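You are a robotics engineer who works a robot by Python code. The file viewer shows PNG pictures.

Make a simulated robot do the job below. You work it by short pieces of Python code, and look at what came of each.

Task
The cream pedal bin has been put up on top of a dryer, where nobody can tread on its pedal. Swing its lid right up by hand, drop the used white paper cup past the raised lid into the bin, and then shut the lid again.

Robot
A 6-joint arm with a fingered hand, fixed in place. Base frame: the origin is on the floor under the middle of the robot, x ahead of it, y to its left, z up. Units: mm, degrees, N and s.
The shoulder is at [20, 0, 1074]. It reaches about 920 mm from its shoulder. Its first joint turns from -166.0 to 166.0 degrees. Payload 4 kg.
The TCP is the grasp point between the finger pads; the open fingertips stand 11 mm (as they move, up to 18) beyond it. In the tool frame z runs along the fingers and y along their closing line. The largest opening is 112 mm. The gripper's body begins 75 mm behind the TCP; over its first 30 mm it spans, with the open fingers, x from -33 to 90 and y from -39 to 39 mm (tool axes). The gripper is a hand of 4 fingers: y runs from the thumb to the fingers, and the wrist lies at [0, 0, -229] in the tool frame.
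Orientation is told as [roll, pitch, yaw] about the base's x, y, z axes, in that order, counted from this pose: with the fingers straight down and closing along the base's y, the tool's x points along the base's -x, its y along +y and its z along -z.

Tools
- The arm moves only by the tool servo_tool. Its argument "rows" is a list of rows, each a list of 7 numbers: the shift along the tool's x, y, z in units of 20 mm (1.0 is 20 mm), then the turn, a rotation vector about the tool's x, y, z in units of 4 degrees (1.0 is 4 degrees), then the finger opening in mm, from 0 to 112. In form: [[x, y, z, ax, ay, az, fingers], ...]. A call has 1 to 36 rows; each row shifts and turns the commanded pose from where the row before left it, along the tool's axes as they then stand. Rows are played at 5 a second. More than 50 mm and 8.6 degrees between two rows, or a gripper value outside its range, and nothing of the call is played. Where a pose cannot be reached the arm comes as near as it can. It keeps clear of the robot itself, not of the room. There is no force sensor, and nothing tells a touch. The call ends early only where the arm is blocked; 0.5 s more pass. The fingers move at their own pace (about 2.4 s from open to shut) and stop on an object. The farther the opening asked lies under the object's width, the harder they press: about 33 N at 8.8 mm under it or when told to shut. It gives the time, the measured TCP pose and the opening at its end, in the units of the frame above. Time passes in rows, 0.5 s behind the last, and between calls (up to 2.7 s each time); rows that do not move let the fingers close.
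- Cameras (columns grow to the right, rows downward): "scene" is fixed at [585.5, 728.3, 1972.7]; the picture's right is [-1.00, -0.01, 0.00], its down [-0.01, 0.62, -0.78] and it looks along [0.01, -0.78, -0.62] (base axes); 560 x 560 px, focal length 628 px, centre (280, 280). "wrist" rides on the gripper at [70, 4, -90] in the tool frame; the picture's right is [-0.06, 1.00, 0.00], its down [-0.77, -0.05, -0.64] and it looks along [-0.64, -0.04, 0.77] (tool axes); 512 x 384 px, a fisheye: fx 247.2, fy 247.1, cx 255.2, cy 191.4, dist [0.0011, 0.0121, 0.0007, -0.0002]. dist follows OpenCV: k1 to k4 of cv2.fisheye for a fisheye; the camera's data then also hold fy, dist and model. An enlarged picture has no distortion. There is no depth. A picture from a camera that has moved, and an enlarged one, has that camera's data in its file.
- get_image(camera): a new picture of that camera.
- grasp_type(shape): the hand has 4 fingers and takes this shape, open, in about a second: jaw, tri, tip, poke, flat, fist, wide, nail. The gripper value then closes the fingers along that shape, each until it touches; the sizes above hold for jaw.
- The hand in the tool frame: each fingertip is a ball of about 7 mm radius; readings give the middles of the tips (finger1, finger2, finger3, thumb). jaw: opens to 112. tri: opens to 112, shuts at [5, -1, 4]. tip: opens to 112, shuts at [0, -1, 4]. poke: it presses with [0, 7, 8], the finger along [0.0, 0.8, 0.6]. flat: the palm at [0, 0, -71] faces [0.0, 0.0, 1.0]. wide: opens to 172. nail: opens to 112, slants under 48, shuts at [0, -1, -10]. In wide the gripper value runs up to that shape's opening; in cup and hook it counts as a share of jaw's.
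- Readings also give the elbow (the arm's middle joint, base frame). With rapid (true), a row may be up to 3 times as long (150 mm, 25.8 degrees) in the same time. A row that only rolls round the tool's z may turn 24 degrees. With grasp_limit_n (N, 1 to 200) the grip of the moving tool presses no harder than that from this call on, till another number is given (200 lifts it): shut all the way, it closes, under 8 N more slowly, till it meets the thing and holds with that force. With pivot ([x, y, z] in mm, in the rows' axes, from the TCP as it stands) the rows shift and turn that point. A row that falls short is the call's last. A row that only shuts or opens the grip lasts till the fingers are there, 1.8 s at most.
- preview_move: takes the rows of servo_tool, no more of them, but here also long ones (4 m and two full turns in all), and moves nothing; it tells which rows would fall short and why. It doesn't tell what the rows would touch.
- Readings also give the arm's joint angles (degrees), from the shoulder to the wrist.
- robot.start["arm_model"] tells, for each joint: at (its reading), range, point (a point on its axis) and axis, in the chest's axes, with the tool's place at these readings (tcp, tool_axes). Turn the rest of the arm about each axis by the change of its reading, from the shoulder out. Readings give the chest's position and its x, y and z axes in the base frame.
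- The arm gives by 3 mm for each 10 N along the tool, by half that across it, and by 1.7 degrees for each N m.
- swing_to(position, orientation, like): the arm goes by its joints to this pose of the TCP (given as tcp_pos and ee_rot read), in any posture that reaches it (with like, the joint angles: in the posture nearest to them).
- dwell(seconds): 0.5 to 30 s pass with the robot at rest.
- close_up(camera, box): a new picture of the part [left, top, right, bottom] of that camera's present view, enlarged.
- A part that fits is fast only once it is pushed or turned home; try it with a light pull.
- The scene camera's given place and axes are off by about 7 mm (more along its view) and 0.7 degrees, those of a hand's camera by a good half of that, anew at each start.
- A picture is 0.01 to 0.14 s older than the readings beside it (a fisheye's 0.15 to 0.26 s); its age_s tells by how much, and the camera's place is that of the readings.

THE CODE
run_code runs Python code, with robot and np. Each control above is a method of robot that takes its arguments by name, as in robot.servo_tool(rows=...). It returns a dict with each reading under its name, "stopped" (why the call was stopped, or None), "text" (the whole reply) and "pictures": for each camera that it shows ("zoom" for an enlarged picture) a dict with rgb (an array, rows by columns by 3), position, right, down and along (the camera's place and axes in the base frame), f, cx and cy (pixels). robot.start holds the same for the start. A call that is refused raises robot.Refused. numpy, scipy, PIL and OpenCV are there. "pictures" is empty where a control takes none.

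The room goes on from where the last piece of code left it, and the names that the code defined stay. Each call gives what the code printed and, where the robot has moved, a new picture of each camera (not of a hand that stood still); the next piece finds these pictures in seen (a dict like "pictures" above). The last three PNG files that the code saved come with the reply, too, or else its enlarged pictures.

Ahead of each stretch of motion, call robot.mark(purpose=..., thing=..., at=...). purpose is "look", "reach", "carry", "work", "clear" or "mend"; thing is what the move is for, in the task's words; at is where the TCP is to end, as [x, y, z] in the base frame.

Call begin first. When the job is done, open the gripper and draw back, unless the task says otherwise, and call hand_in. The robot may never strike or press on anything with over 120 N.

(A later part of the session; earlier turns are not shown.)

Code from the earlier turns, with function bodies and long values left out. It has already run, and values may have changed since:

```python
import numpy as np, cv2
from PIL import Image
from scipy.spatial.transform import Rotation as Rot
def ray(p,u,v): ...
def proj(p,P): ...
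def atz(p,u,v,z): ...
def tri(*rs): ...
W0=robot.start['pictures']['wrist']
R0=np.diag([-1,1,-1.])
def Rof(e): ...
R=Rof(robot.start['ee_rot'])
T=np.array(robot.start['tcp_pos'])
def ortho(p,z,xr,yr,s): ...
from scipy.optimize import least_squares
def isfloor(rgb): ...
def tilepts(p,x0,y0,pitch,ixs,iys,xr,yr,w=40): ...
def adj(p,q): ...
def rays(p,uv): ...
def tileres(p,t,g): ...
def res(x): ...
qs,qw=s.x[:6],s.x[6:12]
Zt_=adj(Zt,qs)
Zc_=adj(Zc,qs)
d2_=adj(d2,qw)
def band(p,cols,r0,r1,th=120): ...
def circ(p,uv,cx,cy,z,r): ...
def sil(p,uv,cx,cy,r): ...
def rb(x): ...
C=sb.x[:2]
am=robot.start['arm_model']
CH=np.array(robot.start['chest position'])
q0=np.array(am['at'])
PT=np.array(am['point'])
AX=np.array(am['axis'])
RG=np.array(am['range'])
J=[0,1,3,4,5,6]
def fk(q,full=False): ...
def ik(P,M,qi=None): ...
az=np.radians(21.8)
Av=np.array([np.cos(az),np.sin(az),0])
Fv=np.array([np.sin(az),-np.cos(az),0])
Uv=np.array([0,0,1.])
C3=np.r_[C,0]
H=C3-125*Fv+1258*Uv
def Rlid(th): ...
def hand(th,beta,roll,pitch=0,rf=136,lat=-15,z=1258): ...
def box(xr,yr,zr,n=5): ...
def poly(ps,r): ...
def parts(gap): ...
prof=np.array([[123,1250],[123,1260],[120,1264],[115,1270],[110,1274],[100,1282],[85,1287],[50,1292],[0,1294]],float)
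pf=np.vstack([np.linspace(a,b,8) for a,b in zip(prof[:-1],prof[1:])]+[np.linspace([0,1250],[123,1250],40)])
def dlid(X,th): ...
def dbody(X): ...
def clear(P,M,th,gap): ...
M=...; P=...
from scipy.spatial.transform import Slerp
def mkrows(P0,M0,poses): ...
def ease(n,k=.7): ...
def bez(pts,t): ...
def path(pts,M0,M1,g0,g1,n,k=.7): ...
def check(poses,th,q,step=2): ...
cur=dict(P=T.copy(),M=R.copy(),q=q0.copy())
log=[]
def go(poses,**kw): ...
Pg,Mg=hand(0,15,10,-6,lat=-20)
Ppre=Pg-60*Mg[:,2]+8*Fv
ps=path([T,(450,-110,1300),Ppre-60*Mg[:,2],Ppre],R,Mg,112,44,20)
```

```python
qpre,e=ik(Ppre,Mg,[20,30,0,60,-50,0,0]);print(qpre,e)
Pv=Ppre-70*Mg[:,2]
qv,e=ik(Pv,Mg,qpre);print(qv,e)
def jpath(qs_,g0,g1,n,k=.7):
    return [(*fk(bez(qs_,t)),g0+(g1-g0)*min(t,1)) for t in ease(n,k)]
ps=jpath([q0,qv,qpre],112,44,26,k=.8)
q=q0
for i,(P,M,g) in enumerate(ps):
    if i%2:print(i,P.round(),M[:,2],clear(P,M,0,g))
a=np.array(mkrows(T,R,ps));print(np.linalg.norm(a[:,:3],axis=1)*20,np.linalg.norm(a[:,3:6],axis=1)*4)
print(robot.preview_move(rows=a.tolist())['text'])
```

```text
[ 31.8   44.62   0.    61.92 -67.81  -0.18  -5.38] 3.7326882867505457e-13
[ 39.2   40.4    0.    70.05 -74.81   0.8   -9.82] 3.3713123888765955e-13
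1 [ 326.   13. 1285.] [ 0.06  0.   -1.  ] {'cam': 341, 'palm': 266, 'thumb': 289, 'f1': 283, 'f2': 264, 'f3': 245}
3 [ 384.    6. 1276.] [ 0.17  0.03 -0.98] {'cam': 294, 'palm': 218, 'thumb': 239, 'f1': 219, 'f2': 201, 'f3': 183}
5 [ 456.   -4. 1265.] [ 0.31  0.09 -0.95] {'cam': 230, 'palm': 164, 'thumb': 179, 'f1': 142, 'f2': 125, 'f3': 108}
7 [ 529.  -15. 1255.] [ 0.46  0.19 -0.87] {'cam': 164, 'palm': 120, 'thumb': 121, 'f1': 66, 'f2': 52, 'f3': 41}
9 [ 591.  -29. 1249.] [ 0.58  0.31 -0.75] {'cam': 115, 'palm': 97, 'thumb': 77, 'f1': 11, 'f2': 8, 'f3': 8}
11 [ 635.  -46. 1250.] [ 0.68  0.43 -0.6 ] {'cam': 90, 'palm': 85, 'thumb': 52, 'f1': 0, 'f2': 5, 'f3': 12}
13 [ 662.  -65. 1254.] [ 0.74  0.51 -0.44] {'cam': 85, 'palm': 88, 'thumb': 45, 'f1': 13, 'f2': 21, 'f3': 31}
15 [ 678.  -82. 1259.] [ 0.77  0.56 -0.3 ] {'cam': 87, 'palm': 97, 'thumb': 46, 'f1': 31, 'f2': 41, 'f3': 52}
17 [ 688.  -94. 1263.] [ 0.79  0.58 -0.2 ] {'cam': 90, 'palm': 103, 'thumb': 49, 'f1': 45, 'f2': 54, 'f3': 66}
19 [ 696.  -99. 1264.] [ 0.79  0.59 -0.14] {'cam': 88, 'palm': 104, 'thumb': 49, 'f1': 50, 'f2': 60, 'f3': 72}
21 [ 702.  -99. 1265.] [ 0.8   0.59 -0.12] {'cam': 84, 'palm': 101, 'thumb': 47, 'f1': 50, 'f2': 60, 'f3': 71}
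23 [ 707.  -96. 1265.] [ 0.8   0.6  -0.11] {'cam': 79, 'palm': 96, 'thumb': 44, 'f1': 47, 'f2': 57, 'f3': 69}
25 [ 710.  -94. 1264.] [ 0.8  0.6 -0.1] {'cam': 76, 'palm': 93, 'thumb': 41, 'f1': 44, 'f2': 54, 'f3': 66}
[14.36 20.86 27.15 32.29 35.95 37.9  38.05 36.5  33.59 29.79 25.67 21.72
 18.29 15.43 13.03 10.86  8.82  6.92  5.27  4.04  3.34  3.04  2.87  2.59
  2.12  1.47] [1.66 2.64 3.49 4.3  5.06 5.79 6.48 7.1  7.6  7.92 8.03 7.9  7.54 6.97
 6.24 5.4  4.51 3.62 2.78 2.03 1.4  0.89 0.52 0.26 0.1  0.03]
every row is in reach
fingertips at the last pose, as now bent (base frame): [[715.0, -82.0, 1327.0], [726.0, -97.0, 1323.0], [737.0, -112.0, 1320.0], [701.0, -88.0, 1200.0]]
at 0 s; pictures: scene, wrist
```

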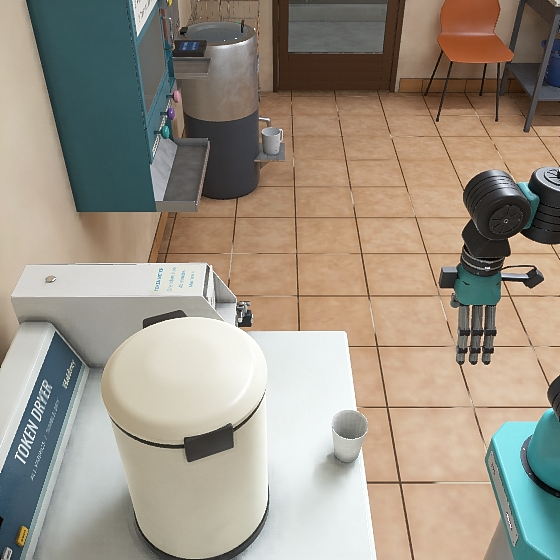

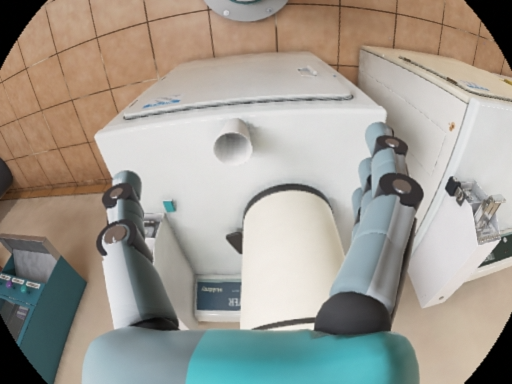

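```python
qm=np.array([24,12,0,86,-38,45,-45.])
qv2,e=ik(Ppre-90*Mg[:,2],Mg,qpre);print(qv2,e)
ps=jpath([q0,qm,qv2,qpre],112,44,22,k=.7)
for i,(P,M,g) in enumerate(ps):
    if i%2:print(i,P.round(),M[:,2],clear(P,M,0,g))
a=np.array(mkrows(T,R,ps));print(np.linalg.norm(a[:,:3],axis=1)*20,np.linalg.norm(a[:,3:6],axis=1)*4)
print(robot.preview_move(rows=a.tolist())['text'])
```

```text
[ 41.41  39.53   0.    71.66 -76.87   1.38 -10.73] 2.57638289320251e-13
1 [ 330.    8. 1285.] [ 0.08  0.   -1.  ] {'cam': 339, 'palm': 263, 'thumb': 288, 'f1': 277, 'f2': 259, 'f3': 240}
3 [ 390.   -6. 1276.] [ 0.21  0.03 -0.98] {'cam': 292, 'palm': 216, 'thumb': 240, 'f1': 211, 'f2': 193, 'f3': 176}
5 [ 463.  -23. 1266.] [ 0.36  0.09 -0.93] {'cam': 226, 'palm': 167, 'thumb': 184, 'f1': 134, 'f2': 118, 'f3': 104}
7 [ 536.  -43. 1258.] [ 0.52  0.21 -0.83] {'cam': 166, 'palm': 134, 'thumb': 131, 'f1': 65, 'f2': 56, 'f3': 49}
9 [ 595.  -62. 1255.] [ 0.65  0.34 -0.68] {'cam': 127, 'palm': 117, 'thumb': 94, 'f1': 29, 'f2': 31, 'f3': 35}
11 [ 635.  -82. 1258.] [ 0.73  0.46 -0.5 ] {'cam': 112, 'palm': 113, 'thumb': 75, 'f1': 33, 'f2': 40, 'f3': 50}
13 [ 659.  -99. 1263.] [ 0.78  0.54 -0.33] {'cam': 110, 'palm': 120, 'thumb': 69, 'f1': 49, 'f2': 58, 'f3': 69}
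15 [ 676. -107. 1266.] [ 0.79  0.57 -0.21] {'cam': 107, 'palm': 121, 'thumb': 65, 'f1': 59, 'f2': 68, 'f3': 80}
17 [ 690. -107. 1266.] [ 0.8   0.59 -0.14] {'cam': 98, 'palm': 114, 'thumb': 58, 'f1': 58, 'f2': 68, 'f3': 80}
19 [ 702. -101. 1265.] [ 0.8   0.59 -0.11] {'cam': 86, 'palm': 102, 'thumb': 49, 'f1': 51, 'f2': 61, 'f3': 73}
21 [ 710.  -94. 1264.] [ 0.8  0.6 -0.1] {'cam': 76, 'palm': 93, 'thumb': 41, 'f1': 44, 'f2': 54, 'f3': 66}
Traceback (most recent call last):
  File "code13", line 6, in <module>
    a=np.array(mkrows(T,R,ps));print(np.linalg.norm(a[:,:3],axis=1)*20,np.linalg.norm(a[:,3:6],axis=1)*4)
               ~~~~~~^^^^^^^^
  File "code11", line 6, in mkrows
    a=np.array(rows);assert np.linalg.norm(a[:,:3],axis=1).max()<2.5 and np.linalg.norm(a[:,3:6],axis=1).max()<2.15,(np.linalg.norm(a[:,:3],axis=1).max(),np.linalg.norm(a[:,3:6],axis=1).max())
                            ^^^^^^^^^^^^^^^^^^^^^^^^^^^^^^^^^^^^^^^^^^^^^^^^^^^^^^^^^^^^^^^^^^^^^^^^^^^^^^^^^^^^^^^
AssertionError: (np.float64(1.948028461382714), np.float64(2.228250952147269))
at 0 s; pictures: none, as the robot has not moved
```

```python
qm=np.array([27,12,0,86,-40,45,-45.])
ps=jpath([q0,qm,qv2,qpre],112,44,24,k=.7)
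print(min(min(clear(P,M,0,g).values()) for P,M,g in ps))
pv=robot.preview_move(rows=mkrows(T,R,ps))['text'];print(pv)
assert 'every row' in pv
robot.mark(purpose='reach',thing='lid of the cream pedal bin',at=Ppre.round().tolist())
r=go(ps)
```

```text
35
every row is in reach
fingertips at the last pose, as now bent (base frame): [[715.0, -82.0, 1327.0], [726.0, -97.0, 1324.0], [737.0, -112.0, 1320.0], [700.0, -88.0, 1200.0]]
time_s: 5.3
tcp_pos: [711.0, -95.8, 1263.6]
ee_rot: [83.5, 10.1, -54.3]
finger_gap: 43.6
shape: jaw
fingertips: [[20.0, 28.1, 5.2], [0.2, 27.5, 4.4], [-18.9, 28.5, 4.5], [-0.7, -28.9, 2.7]]
joint angles: [31.9, 44.9, 0.0, 61.2, -67.9, 0.3, -4.8]
elbow: [274.8, -161.9, 1323.7]
joints allow a turn about the tool's z of: [170.0, -160.0]
chest position: [-0.3, -0.3, 1074.2]
chest axes: [[1.0, 0.0, 0.0], [0.0, 1.0, 0.0], [0.0, 0.0, 1.0]]
stopped None err [ 1.38 -1.67 -0.67] [-0.11  0.42  0.03]
at 5 s; pictures: scene, wrist
```

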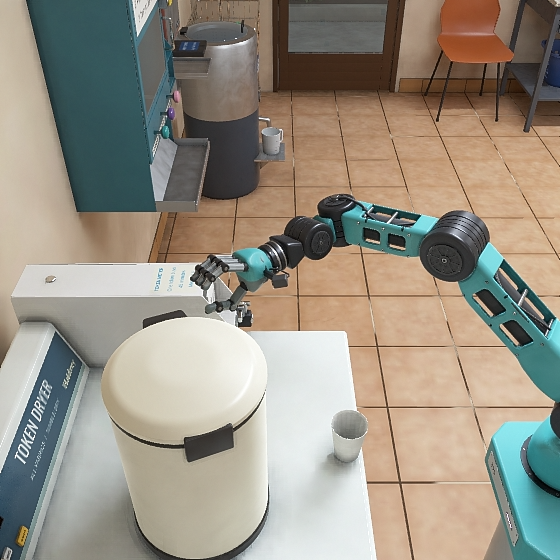

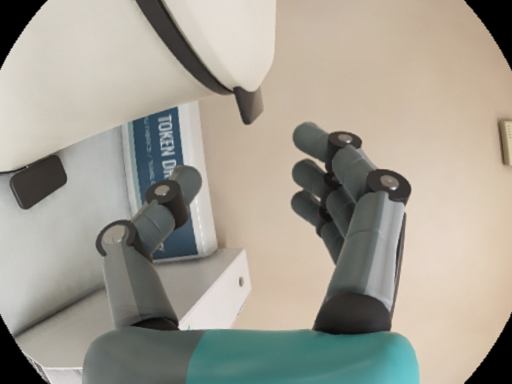

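```python
W1=seen['wrist'];S1=seen['scene']
e1=robot.close_up(camera='wrist',box=[205,55,295,145])['pictures']['zoom']
e2=robot.close_up(camera='scene',box=[135,235,275,375])['pictures']['zoom']
def wadj(p):
    # wrist-camera correction, fixed in the camera's own frame
    B0=np.stack([W0['right'],W0['down'],W0['along']],1);B=np.stack([p['right'],p['down'],p['along']],1);K=B@B0.T
    return adj(p,np.r_[K@qw[:3],K@qw[3:]])
def tipsw(r): return np.array(r['fingertips'])@Rof(r['ee_rot']).T+np.array(r['tcp_pos'])
print(proj(adj(e2,qs),tipsw(r)));print(proj(wadj(W1),tipsw(r)),proj(W1,tipsw(r)))
def L(rf,lat,z):return C3+rf*Fv+lat*Av+z*Uv
def toL(P):
    P=np.atleast_2d(P)-C3;return np.stack([P@Fv,P@Av,P[:,2]],1)
print(proj(wadj(e1),[L(145,-33,1258),L(145,33,1258),L(118.5,-33,1258)]))
```

```text
[[269.27 210.33]
 [248.72 192.97]
 [226.73 174.66]
 [285.25 293.81]]
[[309.51 135.5 ]
 [306.13 172.92]
 [305.52 201.87]
 [190.62 182.9 ]] [[314.92 136.22]
 [311.08 173.37]
 [310.   202.17]
 [195.92 182.85]]
[[247.92 432.82]
 [318.79 350.48]
 [198.67 206.73]]
at 5 s; pictures: 018_zoom.png, 019_zoom.png
```

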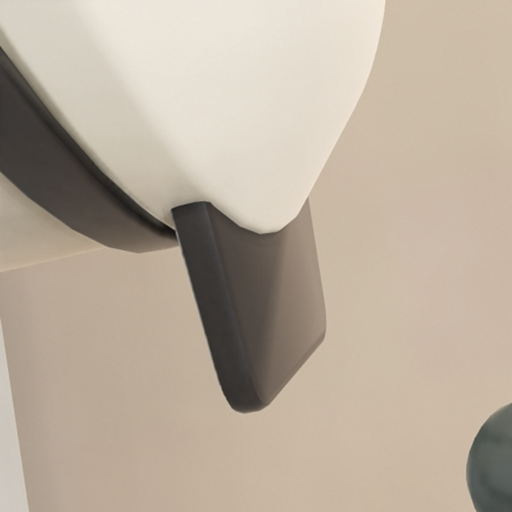

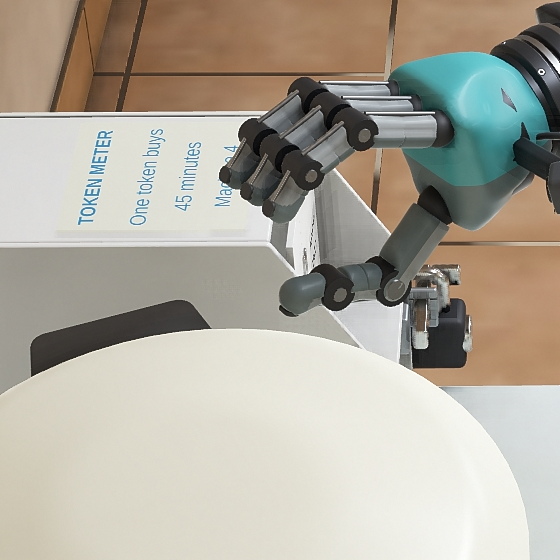

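```python
E1=wadj(e1)
for s_,w_ in (((347,108),(264,414)),((126,163),(328,337))):
    P,e=tri(ray(Zt_,*s_),ray(E1,*w_));print(P,toL(P),e)
def atlat(p,u,v,lat):
    o,d=ray(p,u,v);t=(lat-(o-C3)@Av)/(d@Av);return toL(o+t*d)[0]
for uv in ((171,209),(207,203),(230,410),(262,410)):print(uv,atlat(E1,*uv,-33))
print(atlat(E1,327,335,33),atlat(E1,309,198,33))
print('cam',toL(E1['position']))
im=cv2.resize(W1['rgb'],None,fx=2,fy=2,interpolation=cv2.INTER_CUBIC).copy()
an=np.radians(np.arange(0,360,2))
for rr,z,col in ((123.3,1252,(255,0,0)),(123.3,1243,(255,0,0)),(121,906,(0,255,0))):
    for u,v in proj(wadj(W1),np.stack([C[0]+rr*np.cos(an),C[1]+rr*np.sin(an),np.full(len(an),z)],1)):cv2.circle(im,(int(2*u+1),int(2*v+1)),1,col,-1)
Image.fromarray(im).save('ov.png')
```

```text
[ 744.52  -62.25 1260.36] [[ 142.81  -33.4  1260.36]] [0.3, 0.3]
[ 807.    -37.66 1259.91] [[ 143.18   33.75 1259.91]] [0.0, 0.0]
(171, 209) [ 118.07  -33.   1254.68]
(207, 203) [ 118.31  -33.   1259.05]
(230, 410) [ 141.84  -33.   1256.36]
(262, 410) [ 142.56  -33.   1260.37]
[ 142.72   33.   1259.9 ] [ 120.81   33.   1261.08]
cam [[ 118.8  -179.74 1292.71]]
at 5 s; pictures: ov.png
```

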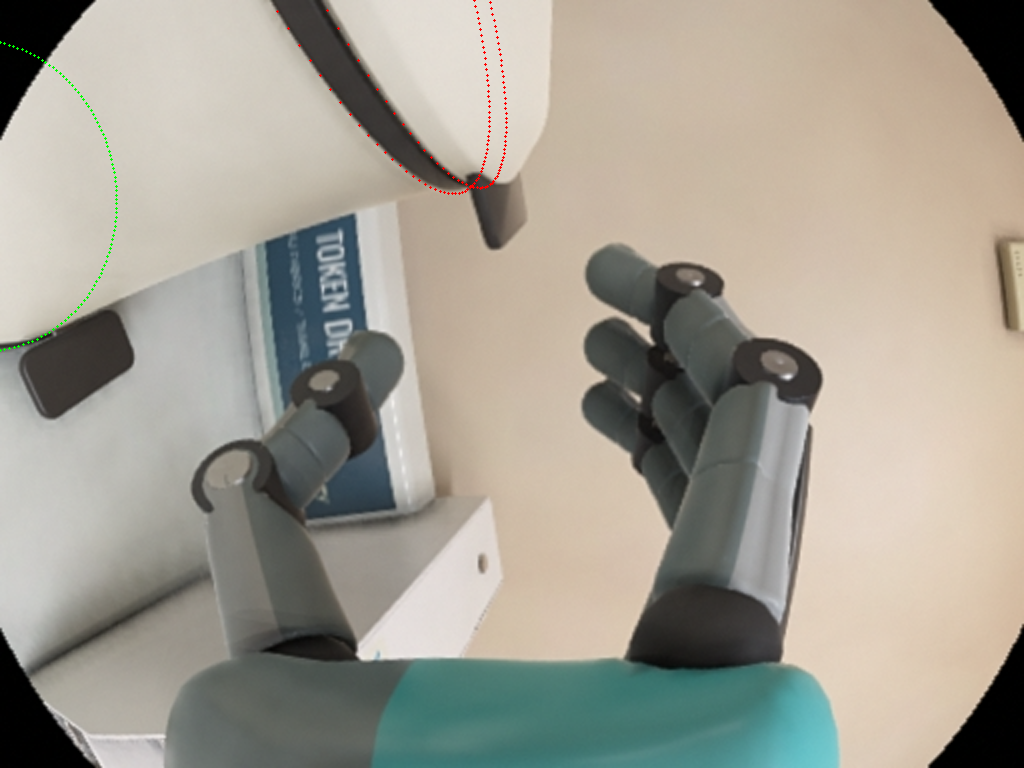

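```python
H=C3-123*Fv+1256*Uv
def sw(th,rf=137.5,lat=-21,z=1257.5):
    s=np.clip(th/45,0,1);s=s*s*(3-2*s)
    return hand(th,15-6*s,8+4*s,-6-2*s,rf=rf,lat=lat,z=z)
q=cur['q']
for th in range(0,121,15):
    P,M=sw(th);q,e=ik(P,M,q);print(th,P.round(),q[J].round(),round(e,1),clear(P,M,th,14))
Pg,Mg=sw(0)
print(toL(np.array([[0,-14,3],[0,14,4],[19,14,4]])@Mg.T+Pg))
ps=path([cur['P'],Pg-25*Mg[:,2],Pg],cur['M'],Mg,44,24,8)
robot.mark(purpose='reach',thing='lid of the cream pedal bin (its tab)',at=Pg.round().tolist())
r=go(ps)
e3=robot.close_up(camera='wrist',box=[190,95,320,225])['pictures']['zoom']
e4=robot.close_up(camera='scene',box=[130,260,230,360])['pictures']['zoom']
print(toL(tipsw(r)))
```

```text
0 [ 754.  -53. 1258.] [ 26.  49.  54. -62.   0.  -3.] 0.0 {'cam': 15, 'palm': 38, 'thumb': 5, 'f1': -1, 'f2': 11, 'f3': 26}
15 [ 751.  -44. 1325.] [ 24.  44.  46. -57.  10.  -6.] 0.0 {'cam': 12, 'palm': 36, 'thumb': 7, 'f1': -1, 'f2': 11, 'f3': 27}
30 [ 741.  -20. 1388.] [ 19.  37.  46. -48.  17. -14.] 0.0 {'cam': 10, 'palm': 32, 'thumb': 7, 'f1': 0, 'f2': 12, 'f3': 28}
45 [ 725.   19. 1441.] [ 13.  31.  46. -38.  22. -25.] 0.0 {'cam': 9, 'palm': 29, 'thumb': 6, 'f1': 0, 'f2': 12, 'f3': 28}
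60 [ 705.   69. 1482.] [  5.  26.  47. -27.  27. -41.] 0.0 {'cam': 9, 'palm': 29, 'thumb': 6, 'f1': 0, 'f2': 12, 'f3': 28}
75 [ 682.  128. 1508.] [ -6.  22.  50. -11.  28. -61.] 0.0 {'cam': 9, 'palm': 29, 'thumb': 6, 'f1': 0, 'f2': 12, 'f3': 28}
90 [ 657.  191. 1516.] [-19.  19.  54.   6.  26. -81.] 0.0 {'cam': 9, 'palm': 29, 'thumb': 6, 'f1': 0, 'f2': 12, 'f3': 28}
105 [ 632.  253. 1507.] [-32.  19.  58.  21.  19. -99.] 0.0 {'cam': 9, 'palm': 29, 'thumb': 6, 'f1': 0, 'f2': 12, 'f3': 28}
120 [ 608.  311. 1481.] [ -42.   20.   64.   32.    9. -112.] 0.0 {'cam': 9, 'palm': 29, 'thumb': 6, 'f1': 0, 'f2': 12, 'f3': 28}
[[ 135.22  -20.02 1243.4 ]
 [ 137.98  -15.25 1270.87]
 [ 119.73  -19.86 1273.5 ]]
time_s: 7.4
tcp_pos: [753.9, -52.6, 1255.3]
ee_rot: [84.0, 7.9, -54.2]
finger_gap: 24.2
shape: jaw
fingertips: [[19.0, 19.5, 4.1], [0.3, 18.9, 3.5], [-18.3, 19.3, 4.3], [0.3, -18.4, 3.3]]
joint angles: [25.7, 48.8, 0.0, 54.1, -61.8, -0.1, -3.5]
elbow: [307.7, -140.5, 1303.5]
joints allow a turn about the tool's z of: [170.0, -170.0]
chest position: [-0.3, -0.3, 1074.2]
chest axes: [[1.0, 0.0, 0.0], [0.0, 1.0, 0.0], [0.0, 0.0, 1.0]]
stopped None err [-0.16  0.12 -2.2 ] [-0.01 -0.08 -0.17]
[[ 120.12  -19.09 1276.7 ]
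 [ 138.18  -15.27 1273.6 ]
 [ 155.9    -9.99 1271.35]
 [ 134.23  -20.48 1236.87]]
at 7 s; pictures: scene, wrist, 021_zoom.png, 022_zoom.png
```

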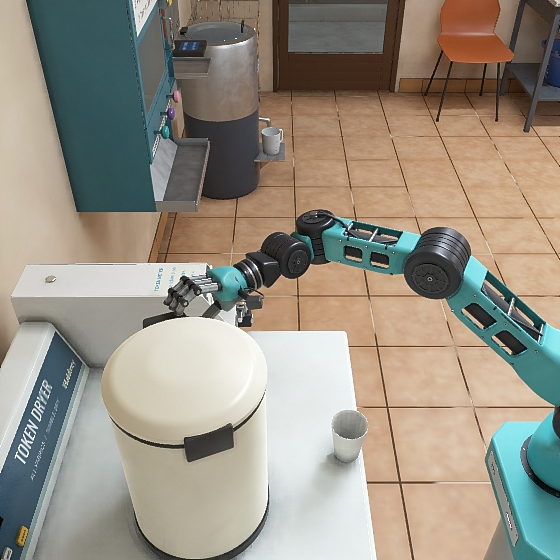

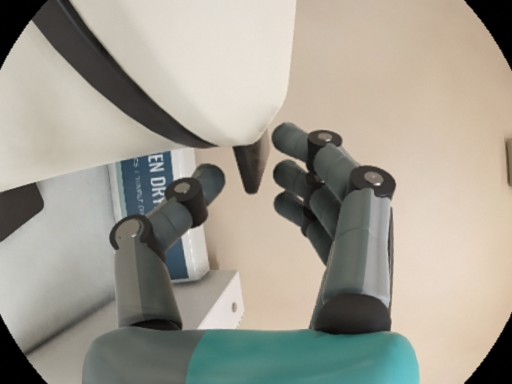

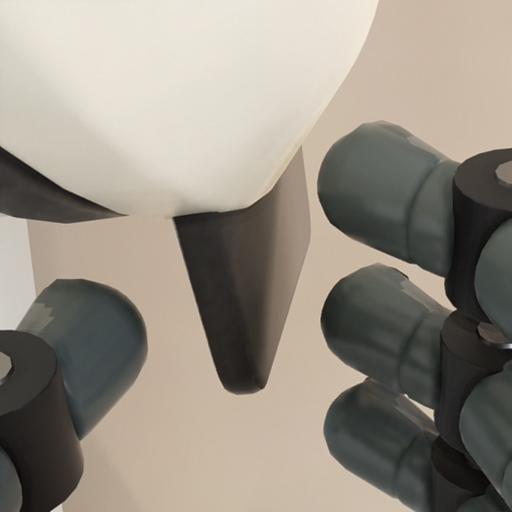

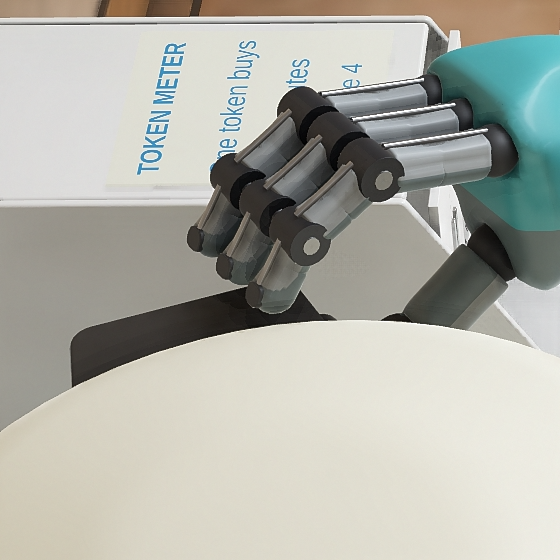

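```python
E3=wadj(e3)
print('thumb',atlat(E3,97,338,-20.5),'f2',atlat(E3,372,318,-15),'tab',atlat(E3,222,394,-33),atlat(E3,174,217,-33))
ths=48*ease(16,.8)
ps=[(*sw(0),15)]+[(*sw(t),15) for t in ths]
robot.mark(purpose='work',thing='lid of the cream pedal bin: swing it up',at=ps[-1][0].round().tolist())
r=go(ps)
e5=robot.close_up(camera='wrist',box=[190,95,320,225])['pictures']['zoom']
e6=robot.close_up(camera='scene',box=[70,210,350,490])['pictures']['zoom']
```

```text
thumb [ 134.48  -20.5  1236.49] f2 [ 137.87  -15.   1271.88] tab [ 138.19  -33.   1255.02] [ 116.85  -33.   1253.81]
time_s: 11.9
tcp_pos: [723.2, 27.4, 1448.8]
ee_rot: [75.0, -35.6, -59.1]
finger_gap: 13.9
shape: jaw
fingertips: [[18.7, 14.0, 3.5], [-0.2, 13.1, 4.6], [-19.1, 13.6, 5.1], [0.2, -14.6, 2.9]]
joint angles: [11.8, 30.1, 0.0, 45.9, -36.3, 23.7, -28.1]
elbow: [243.3, -45.7, 1389.4]
joints allow a turn about the tool's z of: [200.0, -140.0]
chest position: [-0.3, -0.3, 1074.2]
chest axes: [[1.0, 0.0, 0.0], [0.0, 1.0, 0.0], [0.0, 0.0, 1.0]]
stopped None err [ 1.56 -0.94 -1.79] [0.03 0.15 0.2 ]
at 12 s; pictures: scene, wrist, 025_zoom.png, 026_zoom.png
```

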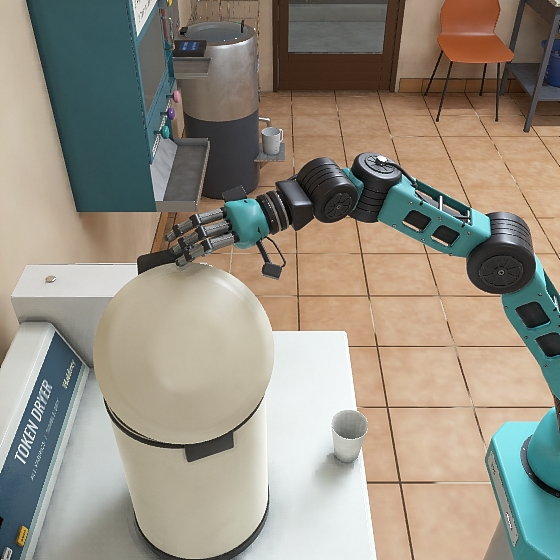

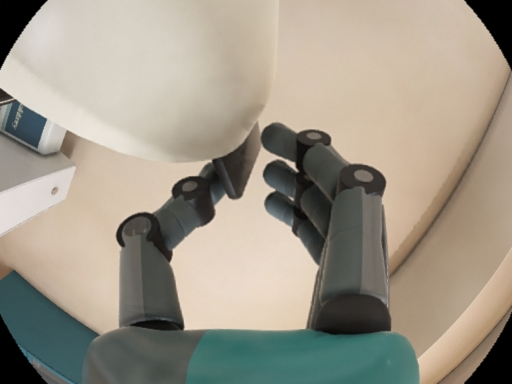

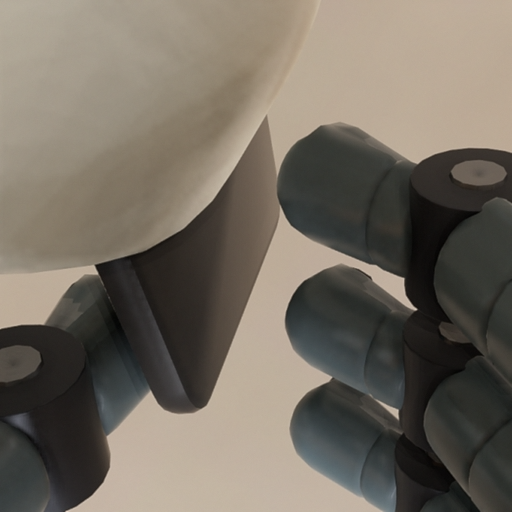

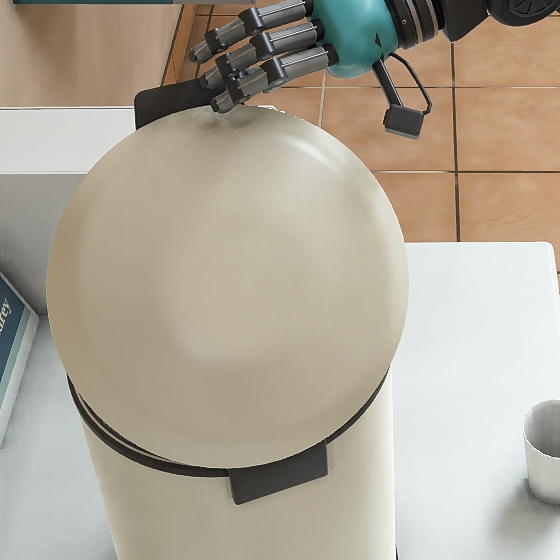

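```python
E5=wadj(e5);E6=adj(e6,qs)
P,e=tri(ray(E6,133,89),ray(E5,280,214));print(toL(P),e)
n_=atlat(E5,201,413,-33.4);f_=atlat(E5,280,214,33.7);print(n_,f_,atlat(E5,96,265,-33.4),atlat(E5,167,412,-33.4))
def unrot(P,th):return toL((P-H)@Rlid(th)+H)
for th in (45,46,47):print(th,unrot(L(*n_),th),unrot(P,th))
print(unrot(tipsw(r),46.3))
```

```text
[[  58.4    34.06 1450.76]] [1.8, 1.8]
[  54.13  -33.4  1448.38] [  57.07   33.7  1449.28] [  45.01  -33.4  1429.25] [  56.69  -33.4  1445.15]
45 [[ 138.29  -33.4  1266.79]] [[ 142.98   34.06 1265.44]]
46 [[ 138.43  -33.4  1262.22]] [[ 143.11   34.06 1260.8 ]]
47 [[ 138.5   -33.4  1257.66]] [[ 143.15   34.06 1256.16]]
[[ 120.45  -16.55 1279.4 ]
 [ 138.58  -13.19 1275.  ]
 [ 157.02  -10.19 1272.04]
 [ 134.13  -19.52 1248.34]]
at 12 s; pictures: none, as the robot has not moved
```

```python
ths=48+40*ease(13,.8)
ps=[(*sw(t),15) for t in ths]
robot.mark(purpose='work',thing='lid of the cream pedal bin: swing it up',at=ps[-1][0].round().tolist())
r=go(ps)
e5=robot.close_up(camera='wrist',box=[190,95,320,225])['pictures']['zoom']
e6=robot.close_up(camera='scene',box=[70,210,350,490])['pictures']['zoom']
```

```text
time_s: 15.0
tcp_pos: [660.2, 179.9, 1514.9]
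ee_rot: [54.0, -74.2, -41.2]
finger_gap: 14.8
shape: jaw
fingertips: [[18.7, 14.0, 3.5], [-0.2, 13.1, 4.6], [-19.1, 13.6, 5.1], [0.2, -14.6, 2.9]]
joint angles: [-17.4, 19.1, 0.0, 54.1, 3.8, 26.0, -78.2]
elbow: [174.3, 48.6, 1427.0]
joints allow a turn about the tool's z of: [250.0, -90.0]
chest position: [-0.3, -0.3, 1074.2]
chest axes: [[1.0, 0.0, 0.0], [0.0, 1.0, 0.0], [0.0, 0.0, 1.0]]
stopped None err [ 0.06 -2.2  -1.49] [ 0.14  0.06 -0.2 ]
at 15 s; pictures: scene, wrist, 029_zoom.png, 030_zoom.png
```

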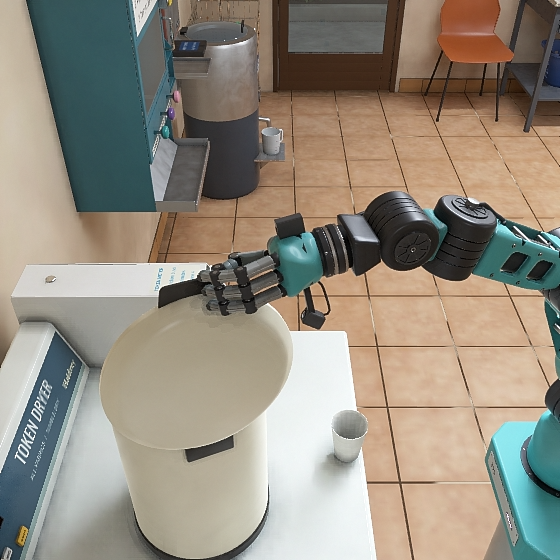

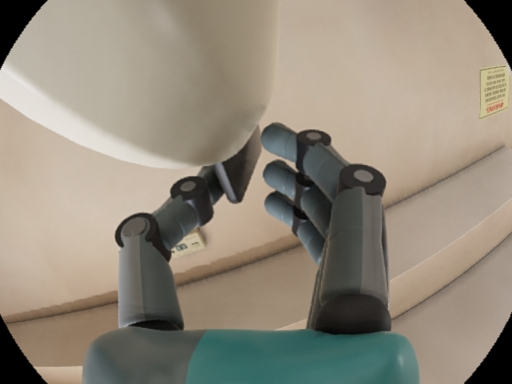

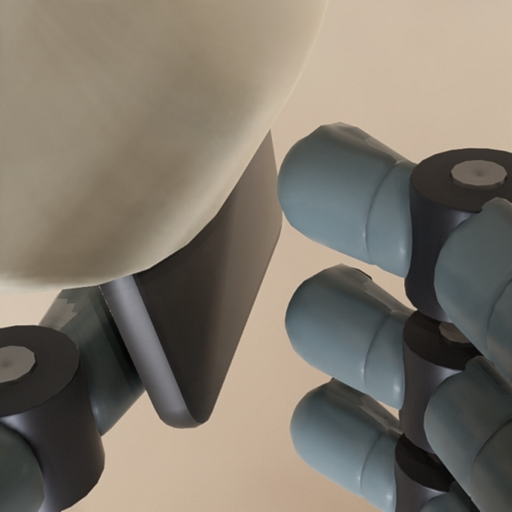

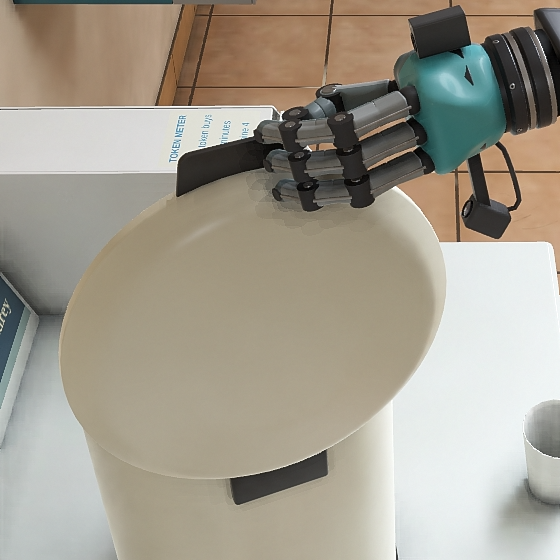

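```python
def lidang(e5,e6):
    E5=wadj(e5);return E5
ths=88+8*ease(5,.8)
ps=[(*sw(t,rf=138.5),15) for t in ths]
robot.mark(purpose='work',thing='lid of the cream pedal bin: swing it up',at=ps[-1][0].round().tolist())
r=go(ps)
e5=robot.close_up(camera='wrist',box=[190,95,320,225])['pictures']['zoom']
e6=robot.close_up(camera='scene',box=[70,210,350,490])['pictures']['zoom']
```

```text
time_s: 16.5
tcp_pos: [649.2, 216.2, 1516.3]
ee_rot: [29.2, -80.4, -16.8]
finger_gap: 14.8
shape: jaw
fingertips: [[18.7, 14.0, 3.5], [-0.2, 13.1, 4.6], [-19.1, 13.6, 5.1], [-0.5, -16.0, 3.2]]
joint angles: [-24.4, 19.1, 0.0, 54.4, 12.6, 24.5, -88.8]
elbow: [168.8, 67.3, 1431.3]
joints allow a turn about the tool's z of: [260.0, -80.0]
chest position: [-0.3, -0.3, 1074.2]
chest axes: [[1.0, 0.0, 0.0], [0.0, 1.0, 0.0], [0.0, 0.0, 1.0]]
stopped None err [2.59 0.28 0.39] [-0.1   0.34 -0.07]
at 16 s; pictures: scene, wrist, 033_zoom.png, 034_zoom.png
```

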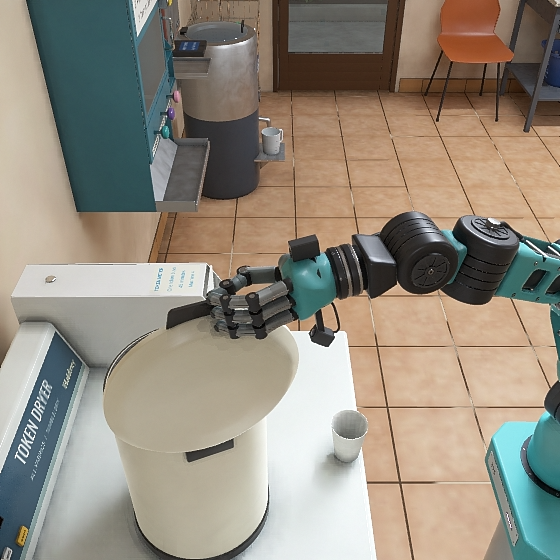

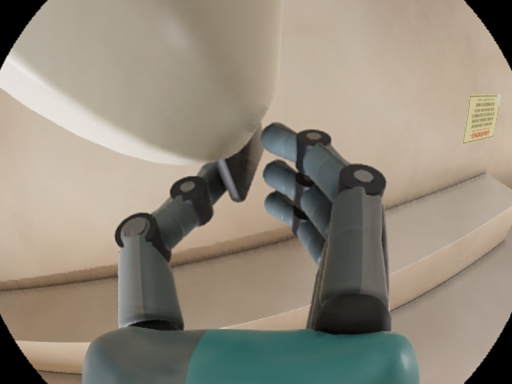

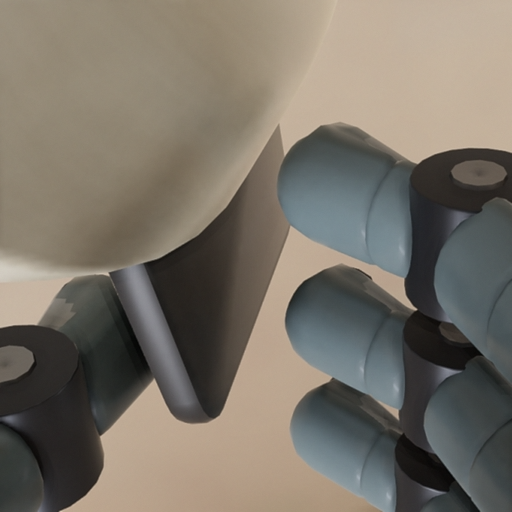

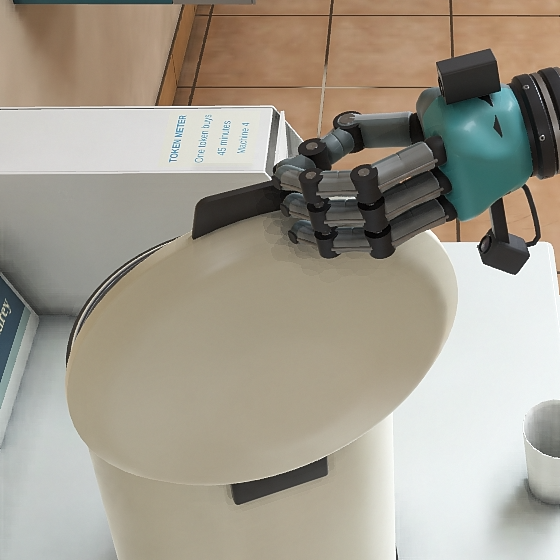

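```python
tt=ease(8,.6)
ps=[(*sw(96+6*t,rf=139),15+50*t) for t in tt]
check(ps,96+11*tt,cur['q'])
robot.mark(purpose='work',thing='lid of the cream pedal bin: let it settle on its stop',at=ps[-1][0].round().tolist())
r=go(ps)
e5=robot.close_up(camera='wrist',box=[170,85,340,255])['pictures']['zoom']
e6=robot.close_up(camera='scene',box=[70,210,350,490])['pictures']['zoom']
```

```text
0 [ 646.  218. 1516.] [-25.  19.  55.  13.  23. -89.] 0.0 {'cam': 9, 'palm': 31, 'thumb': 9, 'f1': 2, 'f2': 14, 'f3': 30}
2 [ 643.  224. 1515.] [-26.  19.  56.  15.  23. -91.] 0.0 {'cam': 6, 'palm': 30, 'thumb': 18, 'f1': 4, 'f2': 16, 'f3': 31}
4 [ 640.  233. 1514.] [-28.  19.  56.  17.  22. -93.] 0.0 {'cam': 3, 'palm': 31, 'thumb': 32, 'f1': 6, 'f2': 18, 'f3': 33}
6 [ 637.  239. 1512.] [-29.  19.  57.  18.  21. -95.] 0.0 {'cam': 3, 'palm': 32, 'thumb': 43, 'f1': 8, 'f2': 19, 'f3': 35}
7 [ 637.  241. 1512.] [-29.  19.  57.  18.  21. -96.] 0.0 {'cam': 3, 'palm': 32, 'thumb': 46, 'f1': 9, 'f2': 20, 'f3': 36}
time_s: 18.6
tcp_pos: [636.7, 239.3, 1511.5]
ee_rot: [-8.8, -82.8, 21.2]
finger_gap: 60.1
shape: jaw
fingertips: [[17.7, 36.0, 4.8], [0.5, 35.4, 5.5], [-19.7, 36.3, 5.3], [-0.1, -39.9, 2.1]]
joint angles: [-29.0, 18.7, 0.0, 57.1, 17.8, 20.8, -95.5]
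elbow: [160.4, 76.1, 1430.9]
joints allow a turn about the tool's z of: [260.0, -70.0]
chest position: [-0.3, -0.3, 1074.2]
chest axes: [[1.0, 0.0, 0.0], [0.0, 1.0, 0.0], [0.0, 0.0, 1.0]]
stopped None err [ 0.16 -1.79 -0.46] [0.11 0.1  0.28]
at 19 s; pictures: scene, wrist, 037_zoom.png, 038_zoom.png
```

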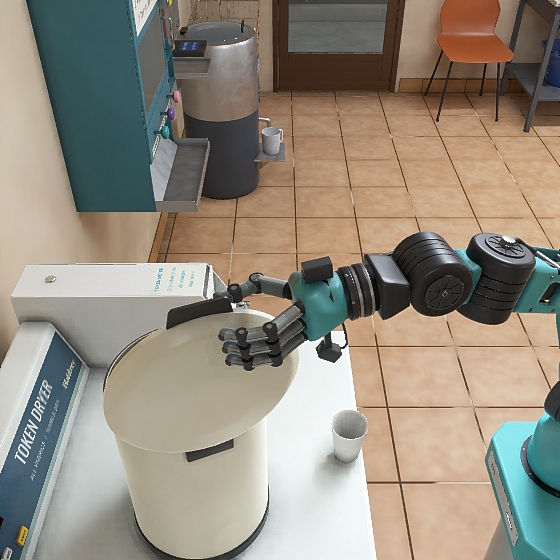

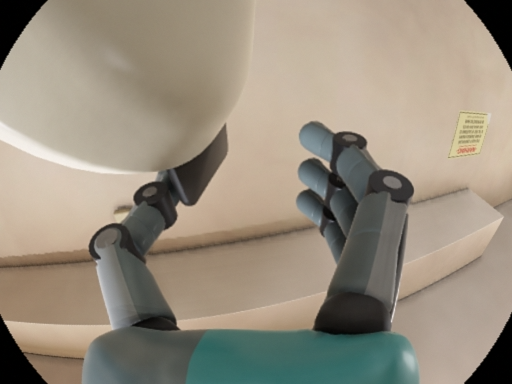

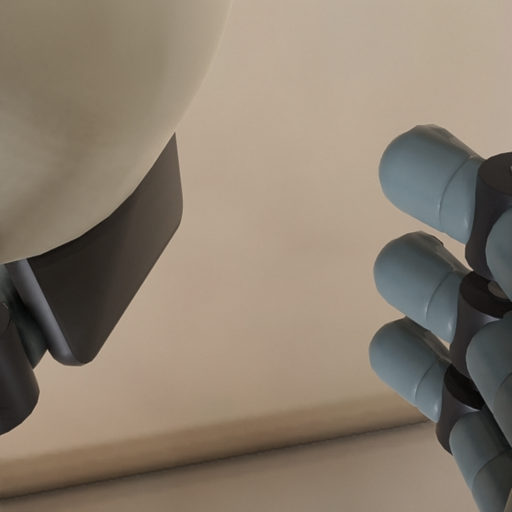

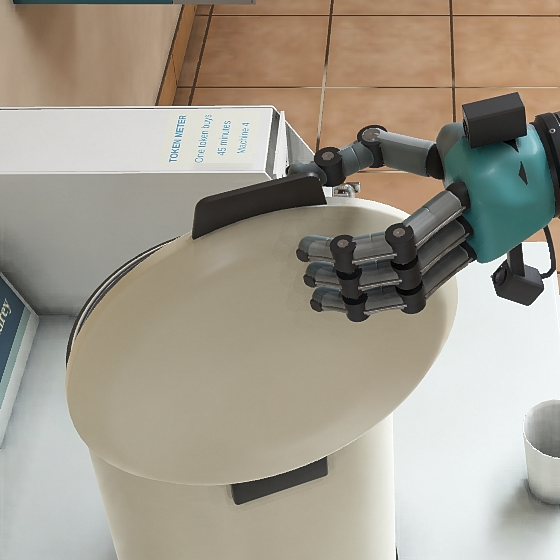

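```python
g1=robot.close_up(camera='wrist',box=[130,120,240,230])['pictures']['zoom']
g2=robot.close_up(camera='scene',box=[155,265,275,385])['pictures']['zoom']
g3=robot.close_up(camera='scene',box=[110,400,290,560])['pictures']['zoom']
E6=adj(e6,qs);E5=wadj(e5)
P,e=tri(ray(E6,195,197),ray(E5,184,224));print(toL(P),e)
P2,e=tri(ray(E6,321,171),ray(E5,88,367));print(toL(P2),e)
for th in (93,94,95,96,97):print(th,unrot(P,th),unrot(P2,th))
print(unrot(tipsw(r),95))
```

```text
[[-149.83   34.24 1523.3 ]] [2.6, 2.6]
[[-151.11  -34.02 1519.85]] [3.8, 3.8]
93 [[ 145.34   34.24 1268.8 ]] [[ 141.96  -34.02 1270.26]]
94 [[ 145.52   34.24 1264.11]] [[ 142.17  -34.02 1265.64]]
95 [[ 145.62   34.24 1259.43]] [[ 142.29  -34.02 1261.01]]
96 [[ 145.64   34.24 1254.74]] [[ 142.34  -34.02 1256.38]]
97 [[ 145.58   34.24 1250.05]] [[ 142.31  -34.02 1251.75]]
[[ 120.51  -13.2  1324.01]
 [ 137.37  -10.46 1321.8 ]
 [ 157.42   -7.98 1320.95]
 [ 133.39  -25.92 1248.13]]
at 19 s; pictures: 040_zoom.png, 041_zoom.png, 042_zoom.png
```

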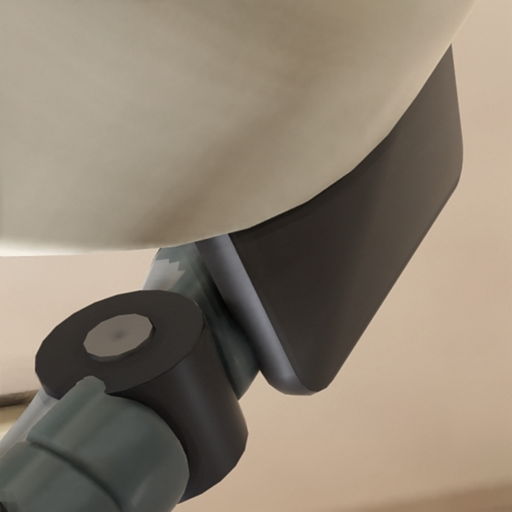

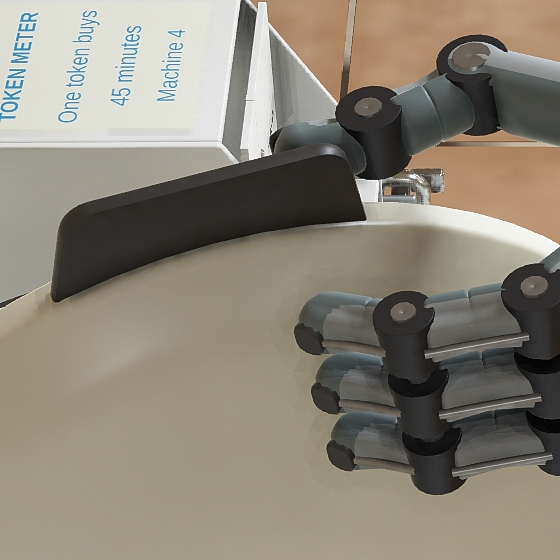

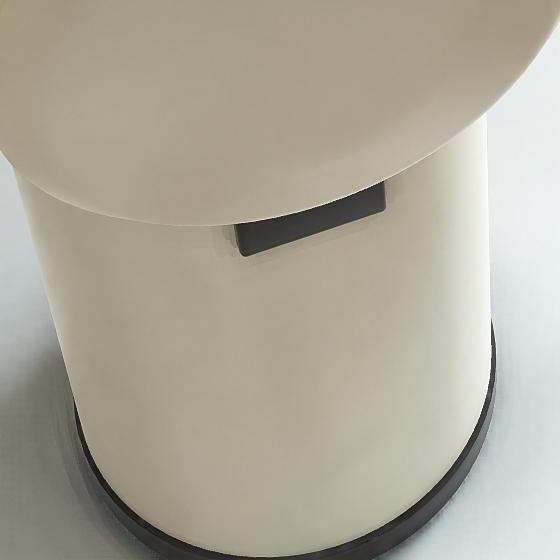

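```python
P1,M1=sw(97,rf=141,lat=-27)
ps=path([cur['P'],P1],cur['M'],M1,65,72,3,k=.5)
robot.mark(purpose='clear',thing='lid of the cream pedal bin',at=P1.round().tolist())
r=go(ps)
e6=robot.close_up(camera='scene',box=[70,210,350,490])['pictures']['zoom']
rim=[(165,248),(170,212),(190,180),(222,162),(260,154),(296,156),(330,166),(360,184),(382,208),(393,236),(394,266),(384,294),(364,316),(334,332),(298,338),(262,336),(228,324),(197,303),(176,277)]
rimw=[(409,225),(418,203),(440,191),(462,192),(484,206),(495,228),(490,248),(472,261),(450,264),(428,258),(414,244)]
def rc(x):
    return np.r_[circ(Zc_,rim,x[0],x[1],x[2],x[3]),circ(d2_,rimw,x[0],x[1],x[2],x[3]),circ(Zc_,[(186,428),(205,457),(235,476),(270,481),(305,470),(327,450)],x[0],x[1],x[4],x[5])]
sc=least_squares(rc,[444,-30,993,36,906,26]);print(sc.x,np.abs(rc(sc.x)).max())
```

```text
time_s: 19.7
tcp_pos: [640.3, 218.2, 1518.0]
ee_rot: [26.0, -81.3, -13.6]
finger_gap: 70.9
shape: jaw
fingertips: [[18.8, 42.9, 5.0], [-0.7, 42.5, 4.9], [-19.1, 42.1, 5.0], [0.9, -44.4, 3.0]]
joint angles: [-25.1, 17.8, 0.0, 56.6, 13.4, 23.0, -89.7]
elbow: [161.7, 65.9, 1430.8]
joints allow a turn about the tool's z of: [260.0, -80.0]
chest position: [-0.3, -0.3, 1074.2]
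chest axes: [[1.0, 0.0, 0.0], [0.0, 1.0, 0.0], [0.0, 0.0, 1.0]]
stopped None err [1.06 0.02 0.15] [ 0.1  -0.03 -0.03]
[444.49 -29.41 995.33  35.15 906.45  24.17] 1.9780955751872753
at 20 s; pictures: scene, wrist, 044_zoom.png
```

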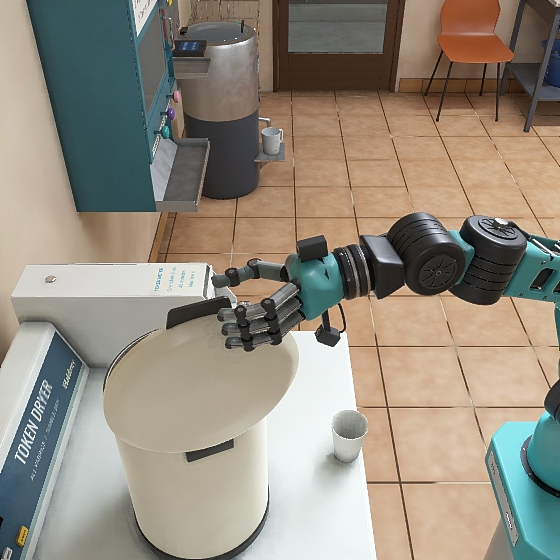

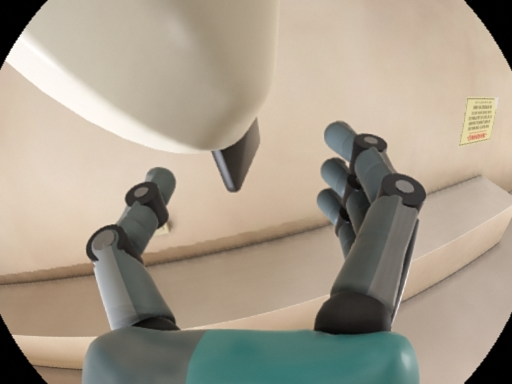

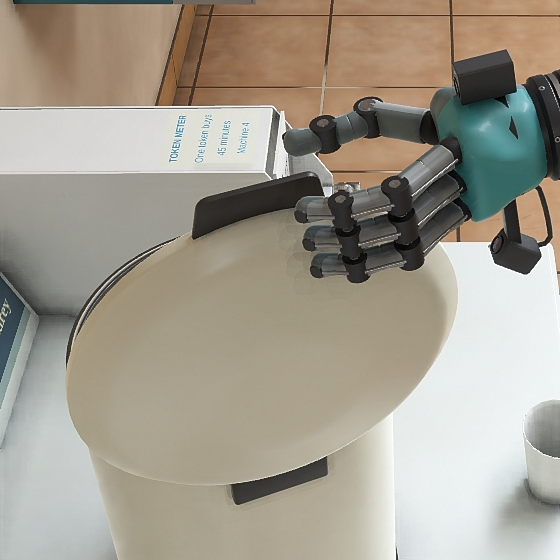

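```python
def Mp(pitch,yaw):
    return Rot.from_euler('z',yaw,degrees=True).as_matrix()@Rot.from_euler('y',-(90-pitch),degrees=True).as_matrix()@R0
CUP=np.array([444.5,-29.4,966.])
Mc=Mp(45,-4);print(Mc)
Pc=CUP-5*Mc[:,2]
qc,e=ik(Pc,Mc,[4,0,0,130,0,0,-86]);print(qc,e)
Pcp=Pc+np.array([-38,2.5,62]);qcp,e=ik(Pcp,Mc,qc);print(qcp,e)
Md=Mp(45,5);Pd=np.array([712,64,1305.]);qd,e=ik(Pd,Md,[0,30,0,50,0,40,-86]);print(qd,e,clear(Pd,Md,95,100))
print(ik(Pd+[-30,-5,40],Md,qd))
Pa,Ma=cur['P'],cur['M']
ps=path([Pa,Pa-150*Av+[0,0,15],(410,60,1400),Pcp+[-25,0,130],Pcp],Ma,Mc,72,112,20,k=.7)
q=check(ps,95,cur['q'],1)
a=np.array(mkrows(Pa,Ma,ps));print(np.linalg.norm(a[:,:3],axis=1)*20,np.linalg.norm(a[:,3:6],axis=1)*4)
print(robot.preview_move(rows=a.tolist())['text'])
```

```text
[[-0.71  0.07  0.71]
 [ 0.05  1.   -0.05]
 [-0.71  0.   -0.71]]
[  3.84  20.59   0.   147.     0.13 -30.64 -89.82] 9.641336529155838
[  3.86   4.77   0.   147.     0.09 -12.78 -89.88] 18.667298735110514
[ -5.48  32.91   0.    47.55   0.59  54.54 -90.14] 9.768243909101898e-13 {'cam': 43, 'palm': 67, 'thumb': 41, 'f1': 28, 'f2': 41, 'f3': 55}
(array([ -5.19,  28.86,   0.  ,  46.89,   0.26,  59.25, -90.1 ]), np.float64(1.697931179086374e-13))
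0 [ 629.  214. 1519.] [-26.  16.  59.  14.  24. -90.] 0.0 {'cam': 28, 'palm': 46, 'thumb': 24, 'f1': 35, 'f2': 44, 'f3': 55}
1 [ 614.  207. 1519.] [-26.  14.  61.  15.  24. -90.] 0.0 {'cam': 42, 'palm': 59, 'thumb': 28, 'f1': 38, 'f2': 46, 'f3': 57}
2 [ 595.  198. 1517.] [-27.  10.  65.  16.  25. -90.] 0.0 {'cam': 61, 'palm': 75, 'thumb': 35, 'f1': 41, 'f2': 49, 'f3': 59}
3 [ 573.  186. 1512.] [-27.   7.  70.  17.  26. -90.] 0.0 {'cam': 85, 'palm': 94, 'thumb': 44, 'f1': 45, 'f2': 52, 'f3': 61}
4 [ 550.  171. 1502.] [-27.   3.  75.  18.  26. -90.] 0.0 {'cam': 110, 'palm': 113, 'thumb': 57, 'f1': 50, 'f2': 56, 'f3': 63}
5 [ 525.  154. 1486.] [-27.  -2.  82.  19.  26. -89.] 0.0 {'cam': 135, 'palm': 133, 'thumb': 73, 'f1': 57, 'f2': 60, 'f3': 65}
6 [ 501.  134. 1464.] [-26.  -6.  89.  18.  26. -88.] 0.0 {'cam': 157, 'palm': 152, 'thumb': 92, 'f1': 67, 'f2': 67, 'f3': 69}
7 [ 478.  113. 1434.] [-24. -11.  97.  17.  25. -87.] 0.0 {'cam': 180, 'palm': 166, 'thumb': 115, 'f1': 81, 'f2': 78, 'f3': 77}
8 [ 457.   91. 1399.] [-21. -15. 106.  14.  23. -86.] 0.0 {'cam': 204, 'palm': 176, 'thumb': 142, 'f1': 102, 'f2': 95, 'f3': 90}
9 [ 438.   68. 1358.] [-17. -18. 114.  11.  20. -85.] 0.0 {'cam': 230, 'palm': 188, 'thumb': 173, 'f1': 128, 'f2': 118, 'f3': 109}
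10 [ 423.   47. 1313.] [-12. -20. 122.   7.  17. -85.] 0.0 {'cam': 258, 'palm': 203, 'thumb': 183, 'f1': 158, 'f2': 146, 'f3': 134}
11 [ 412.   28. 1267.] [ -6. -20. 129.   3.  12. -86.] 0.0 {'cam': 285, 'palm': 220, 'thumb': 193, 'f1': 187, 'f2': 176, 'f3': 162}
12 [ 403.   12. 1222.] [ -1. -19. 136.  -0.   7. -88.] 0.0 {'cam': 295, 'palm': 239, 'thumb': 208, 'f1': 195, 'f2': 184, 'f3': 174}
13 [ 398.   -2. 1179.] [  2. -16. 141.  -2.   1. -90.] 0.0 {'cam': 301, 'palm': 245, 'thumb': 220, 'f1': 201, 'f2': 189, 'f3': 178}
14 [ 396.  -12. 1140.] [  4. -12. 146.  -3.  -5. -91.] 0.0 {'cam': 304, 'palm': 245, 'thumb': 228, 'f1': 203, 'f2': 192, 'f3': 180}
15 [ 396.  -19. 1106.] [  5.  -8. 147.  -3.  -7. -92.] 6.1 {'cam': 305, 'palm': 243, 'thumb': 232, 'f1': 204, 'f2': 192, 'f3': 180}
16 [ 397.  -23. 1079.] [  5.  -4. 147.  -2.  -9. -92.] 12.7 {'cam': 304, 'palm': 240, 'thumb': 234, 'f1': 203, 'f2': 191, 'f3': 178}
17 [ 399.  -26. 1057.] [  5.  -0. 147.  -1. -10. -91.] 16.4 {'cam': 301, 'palm': 237, 'thumb': 234, 'f1': 201, 'f2': 188, 'f3': 176}
18 [ 401.  -26. 1042.] [  4.   3. 147.  -1. -12. -91.] 18.1 {'cam': 299, 'palm': 233, 'thumb': 234, 'f1': 199, 'f2': 186, 'f3': 173}
19 [ 403.  -27. 1032.] [  4.   5. 147.   0. -13. -90.] 18.7 {'cam': 297, 'palm': 230, 'thumb': 233, 'f1': 197, 'f2': 184, 'f3': 171}
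Traceback (most recent call last):
  File "code25", line 13, in <module>
    a=np.array(mkrows(Pa,Ma,ps));print(np.linalg.norm(a[:,:3],axis=1)*20,np.linalg.norm(a[:,3:6],axis=1)*4)
               ~~~~~~^^^^^^^^^^
  File "code11", line 6, in mkrows
    a=np.array(rows);assert np.linalg.norm(a[:,:3],axis=1).max()<2.5 and np.linalg.norm(a[:,3:6],axis=1).max()<2.15,(np.linalg.norm(a[:,:3],axis=1).max(),np.linalg.norm(a[:,3:6],axis=1).max())
                            ^^^^^^^^^^^^^^^^^^^^^^^^^^^^^^^^^^^^^^^^^^^^^^^^^^^^^^^^^^^^^^^^^^^^^^^^^^^^^^^^^^^^^^^
AssertionError: (np.float64(2.5768004197597913), np.float64(0.6984968756024318))
at 20 s; pictures: none, as the robot has not moved
```

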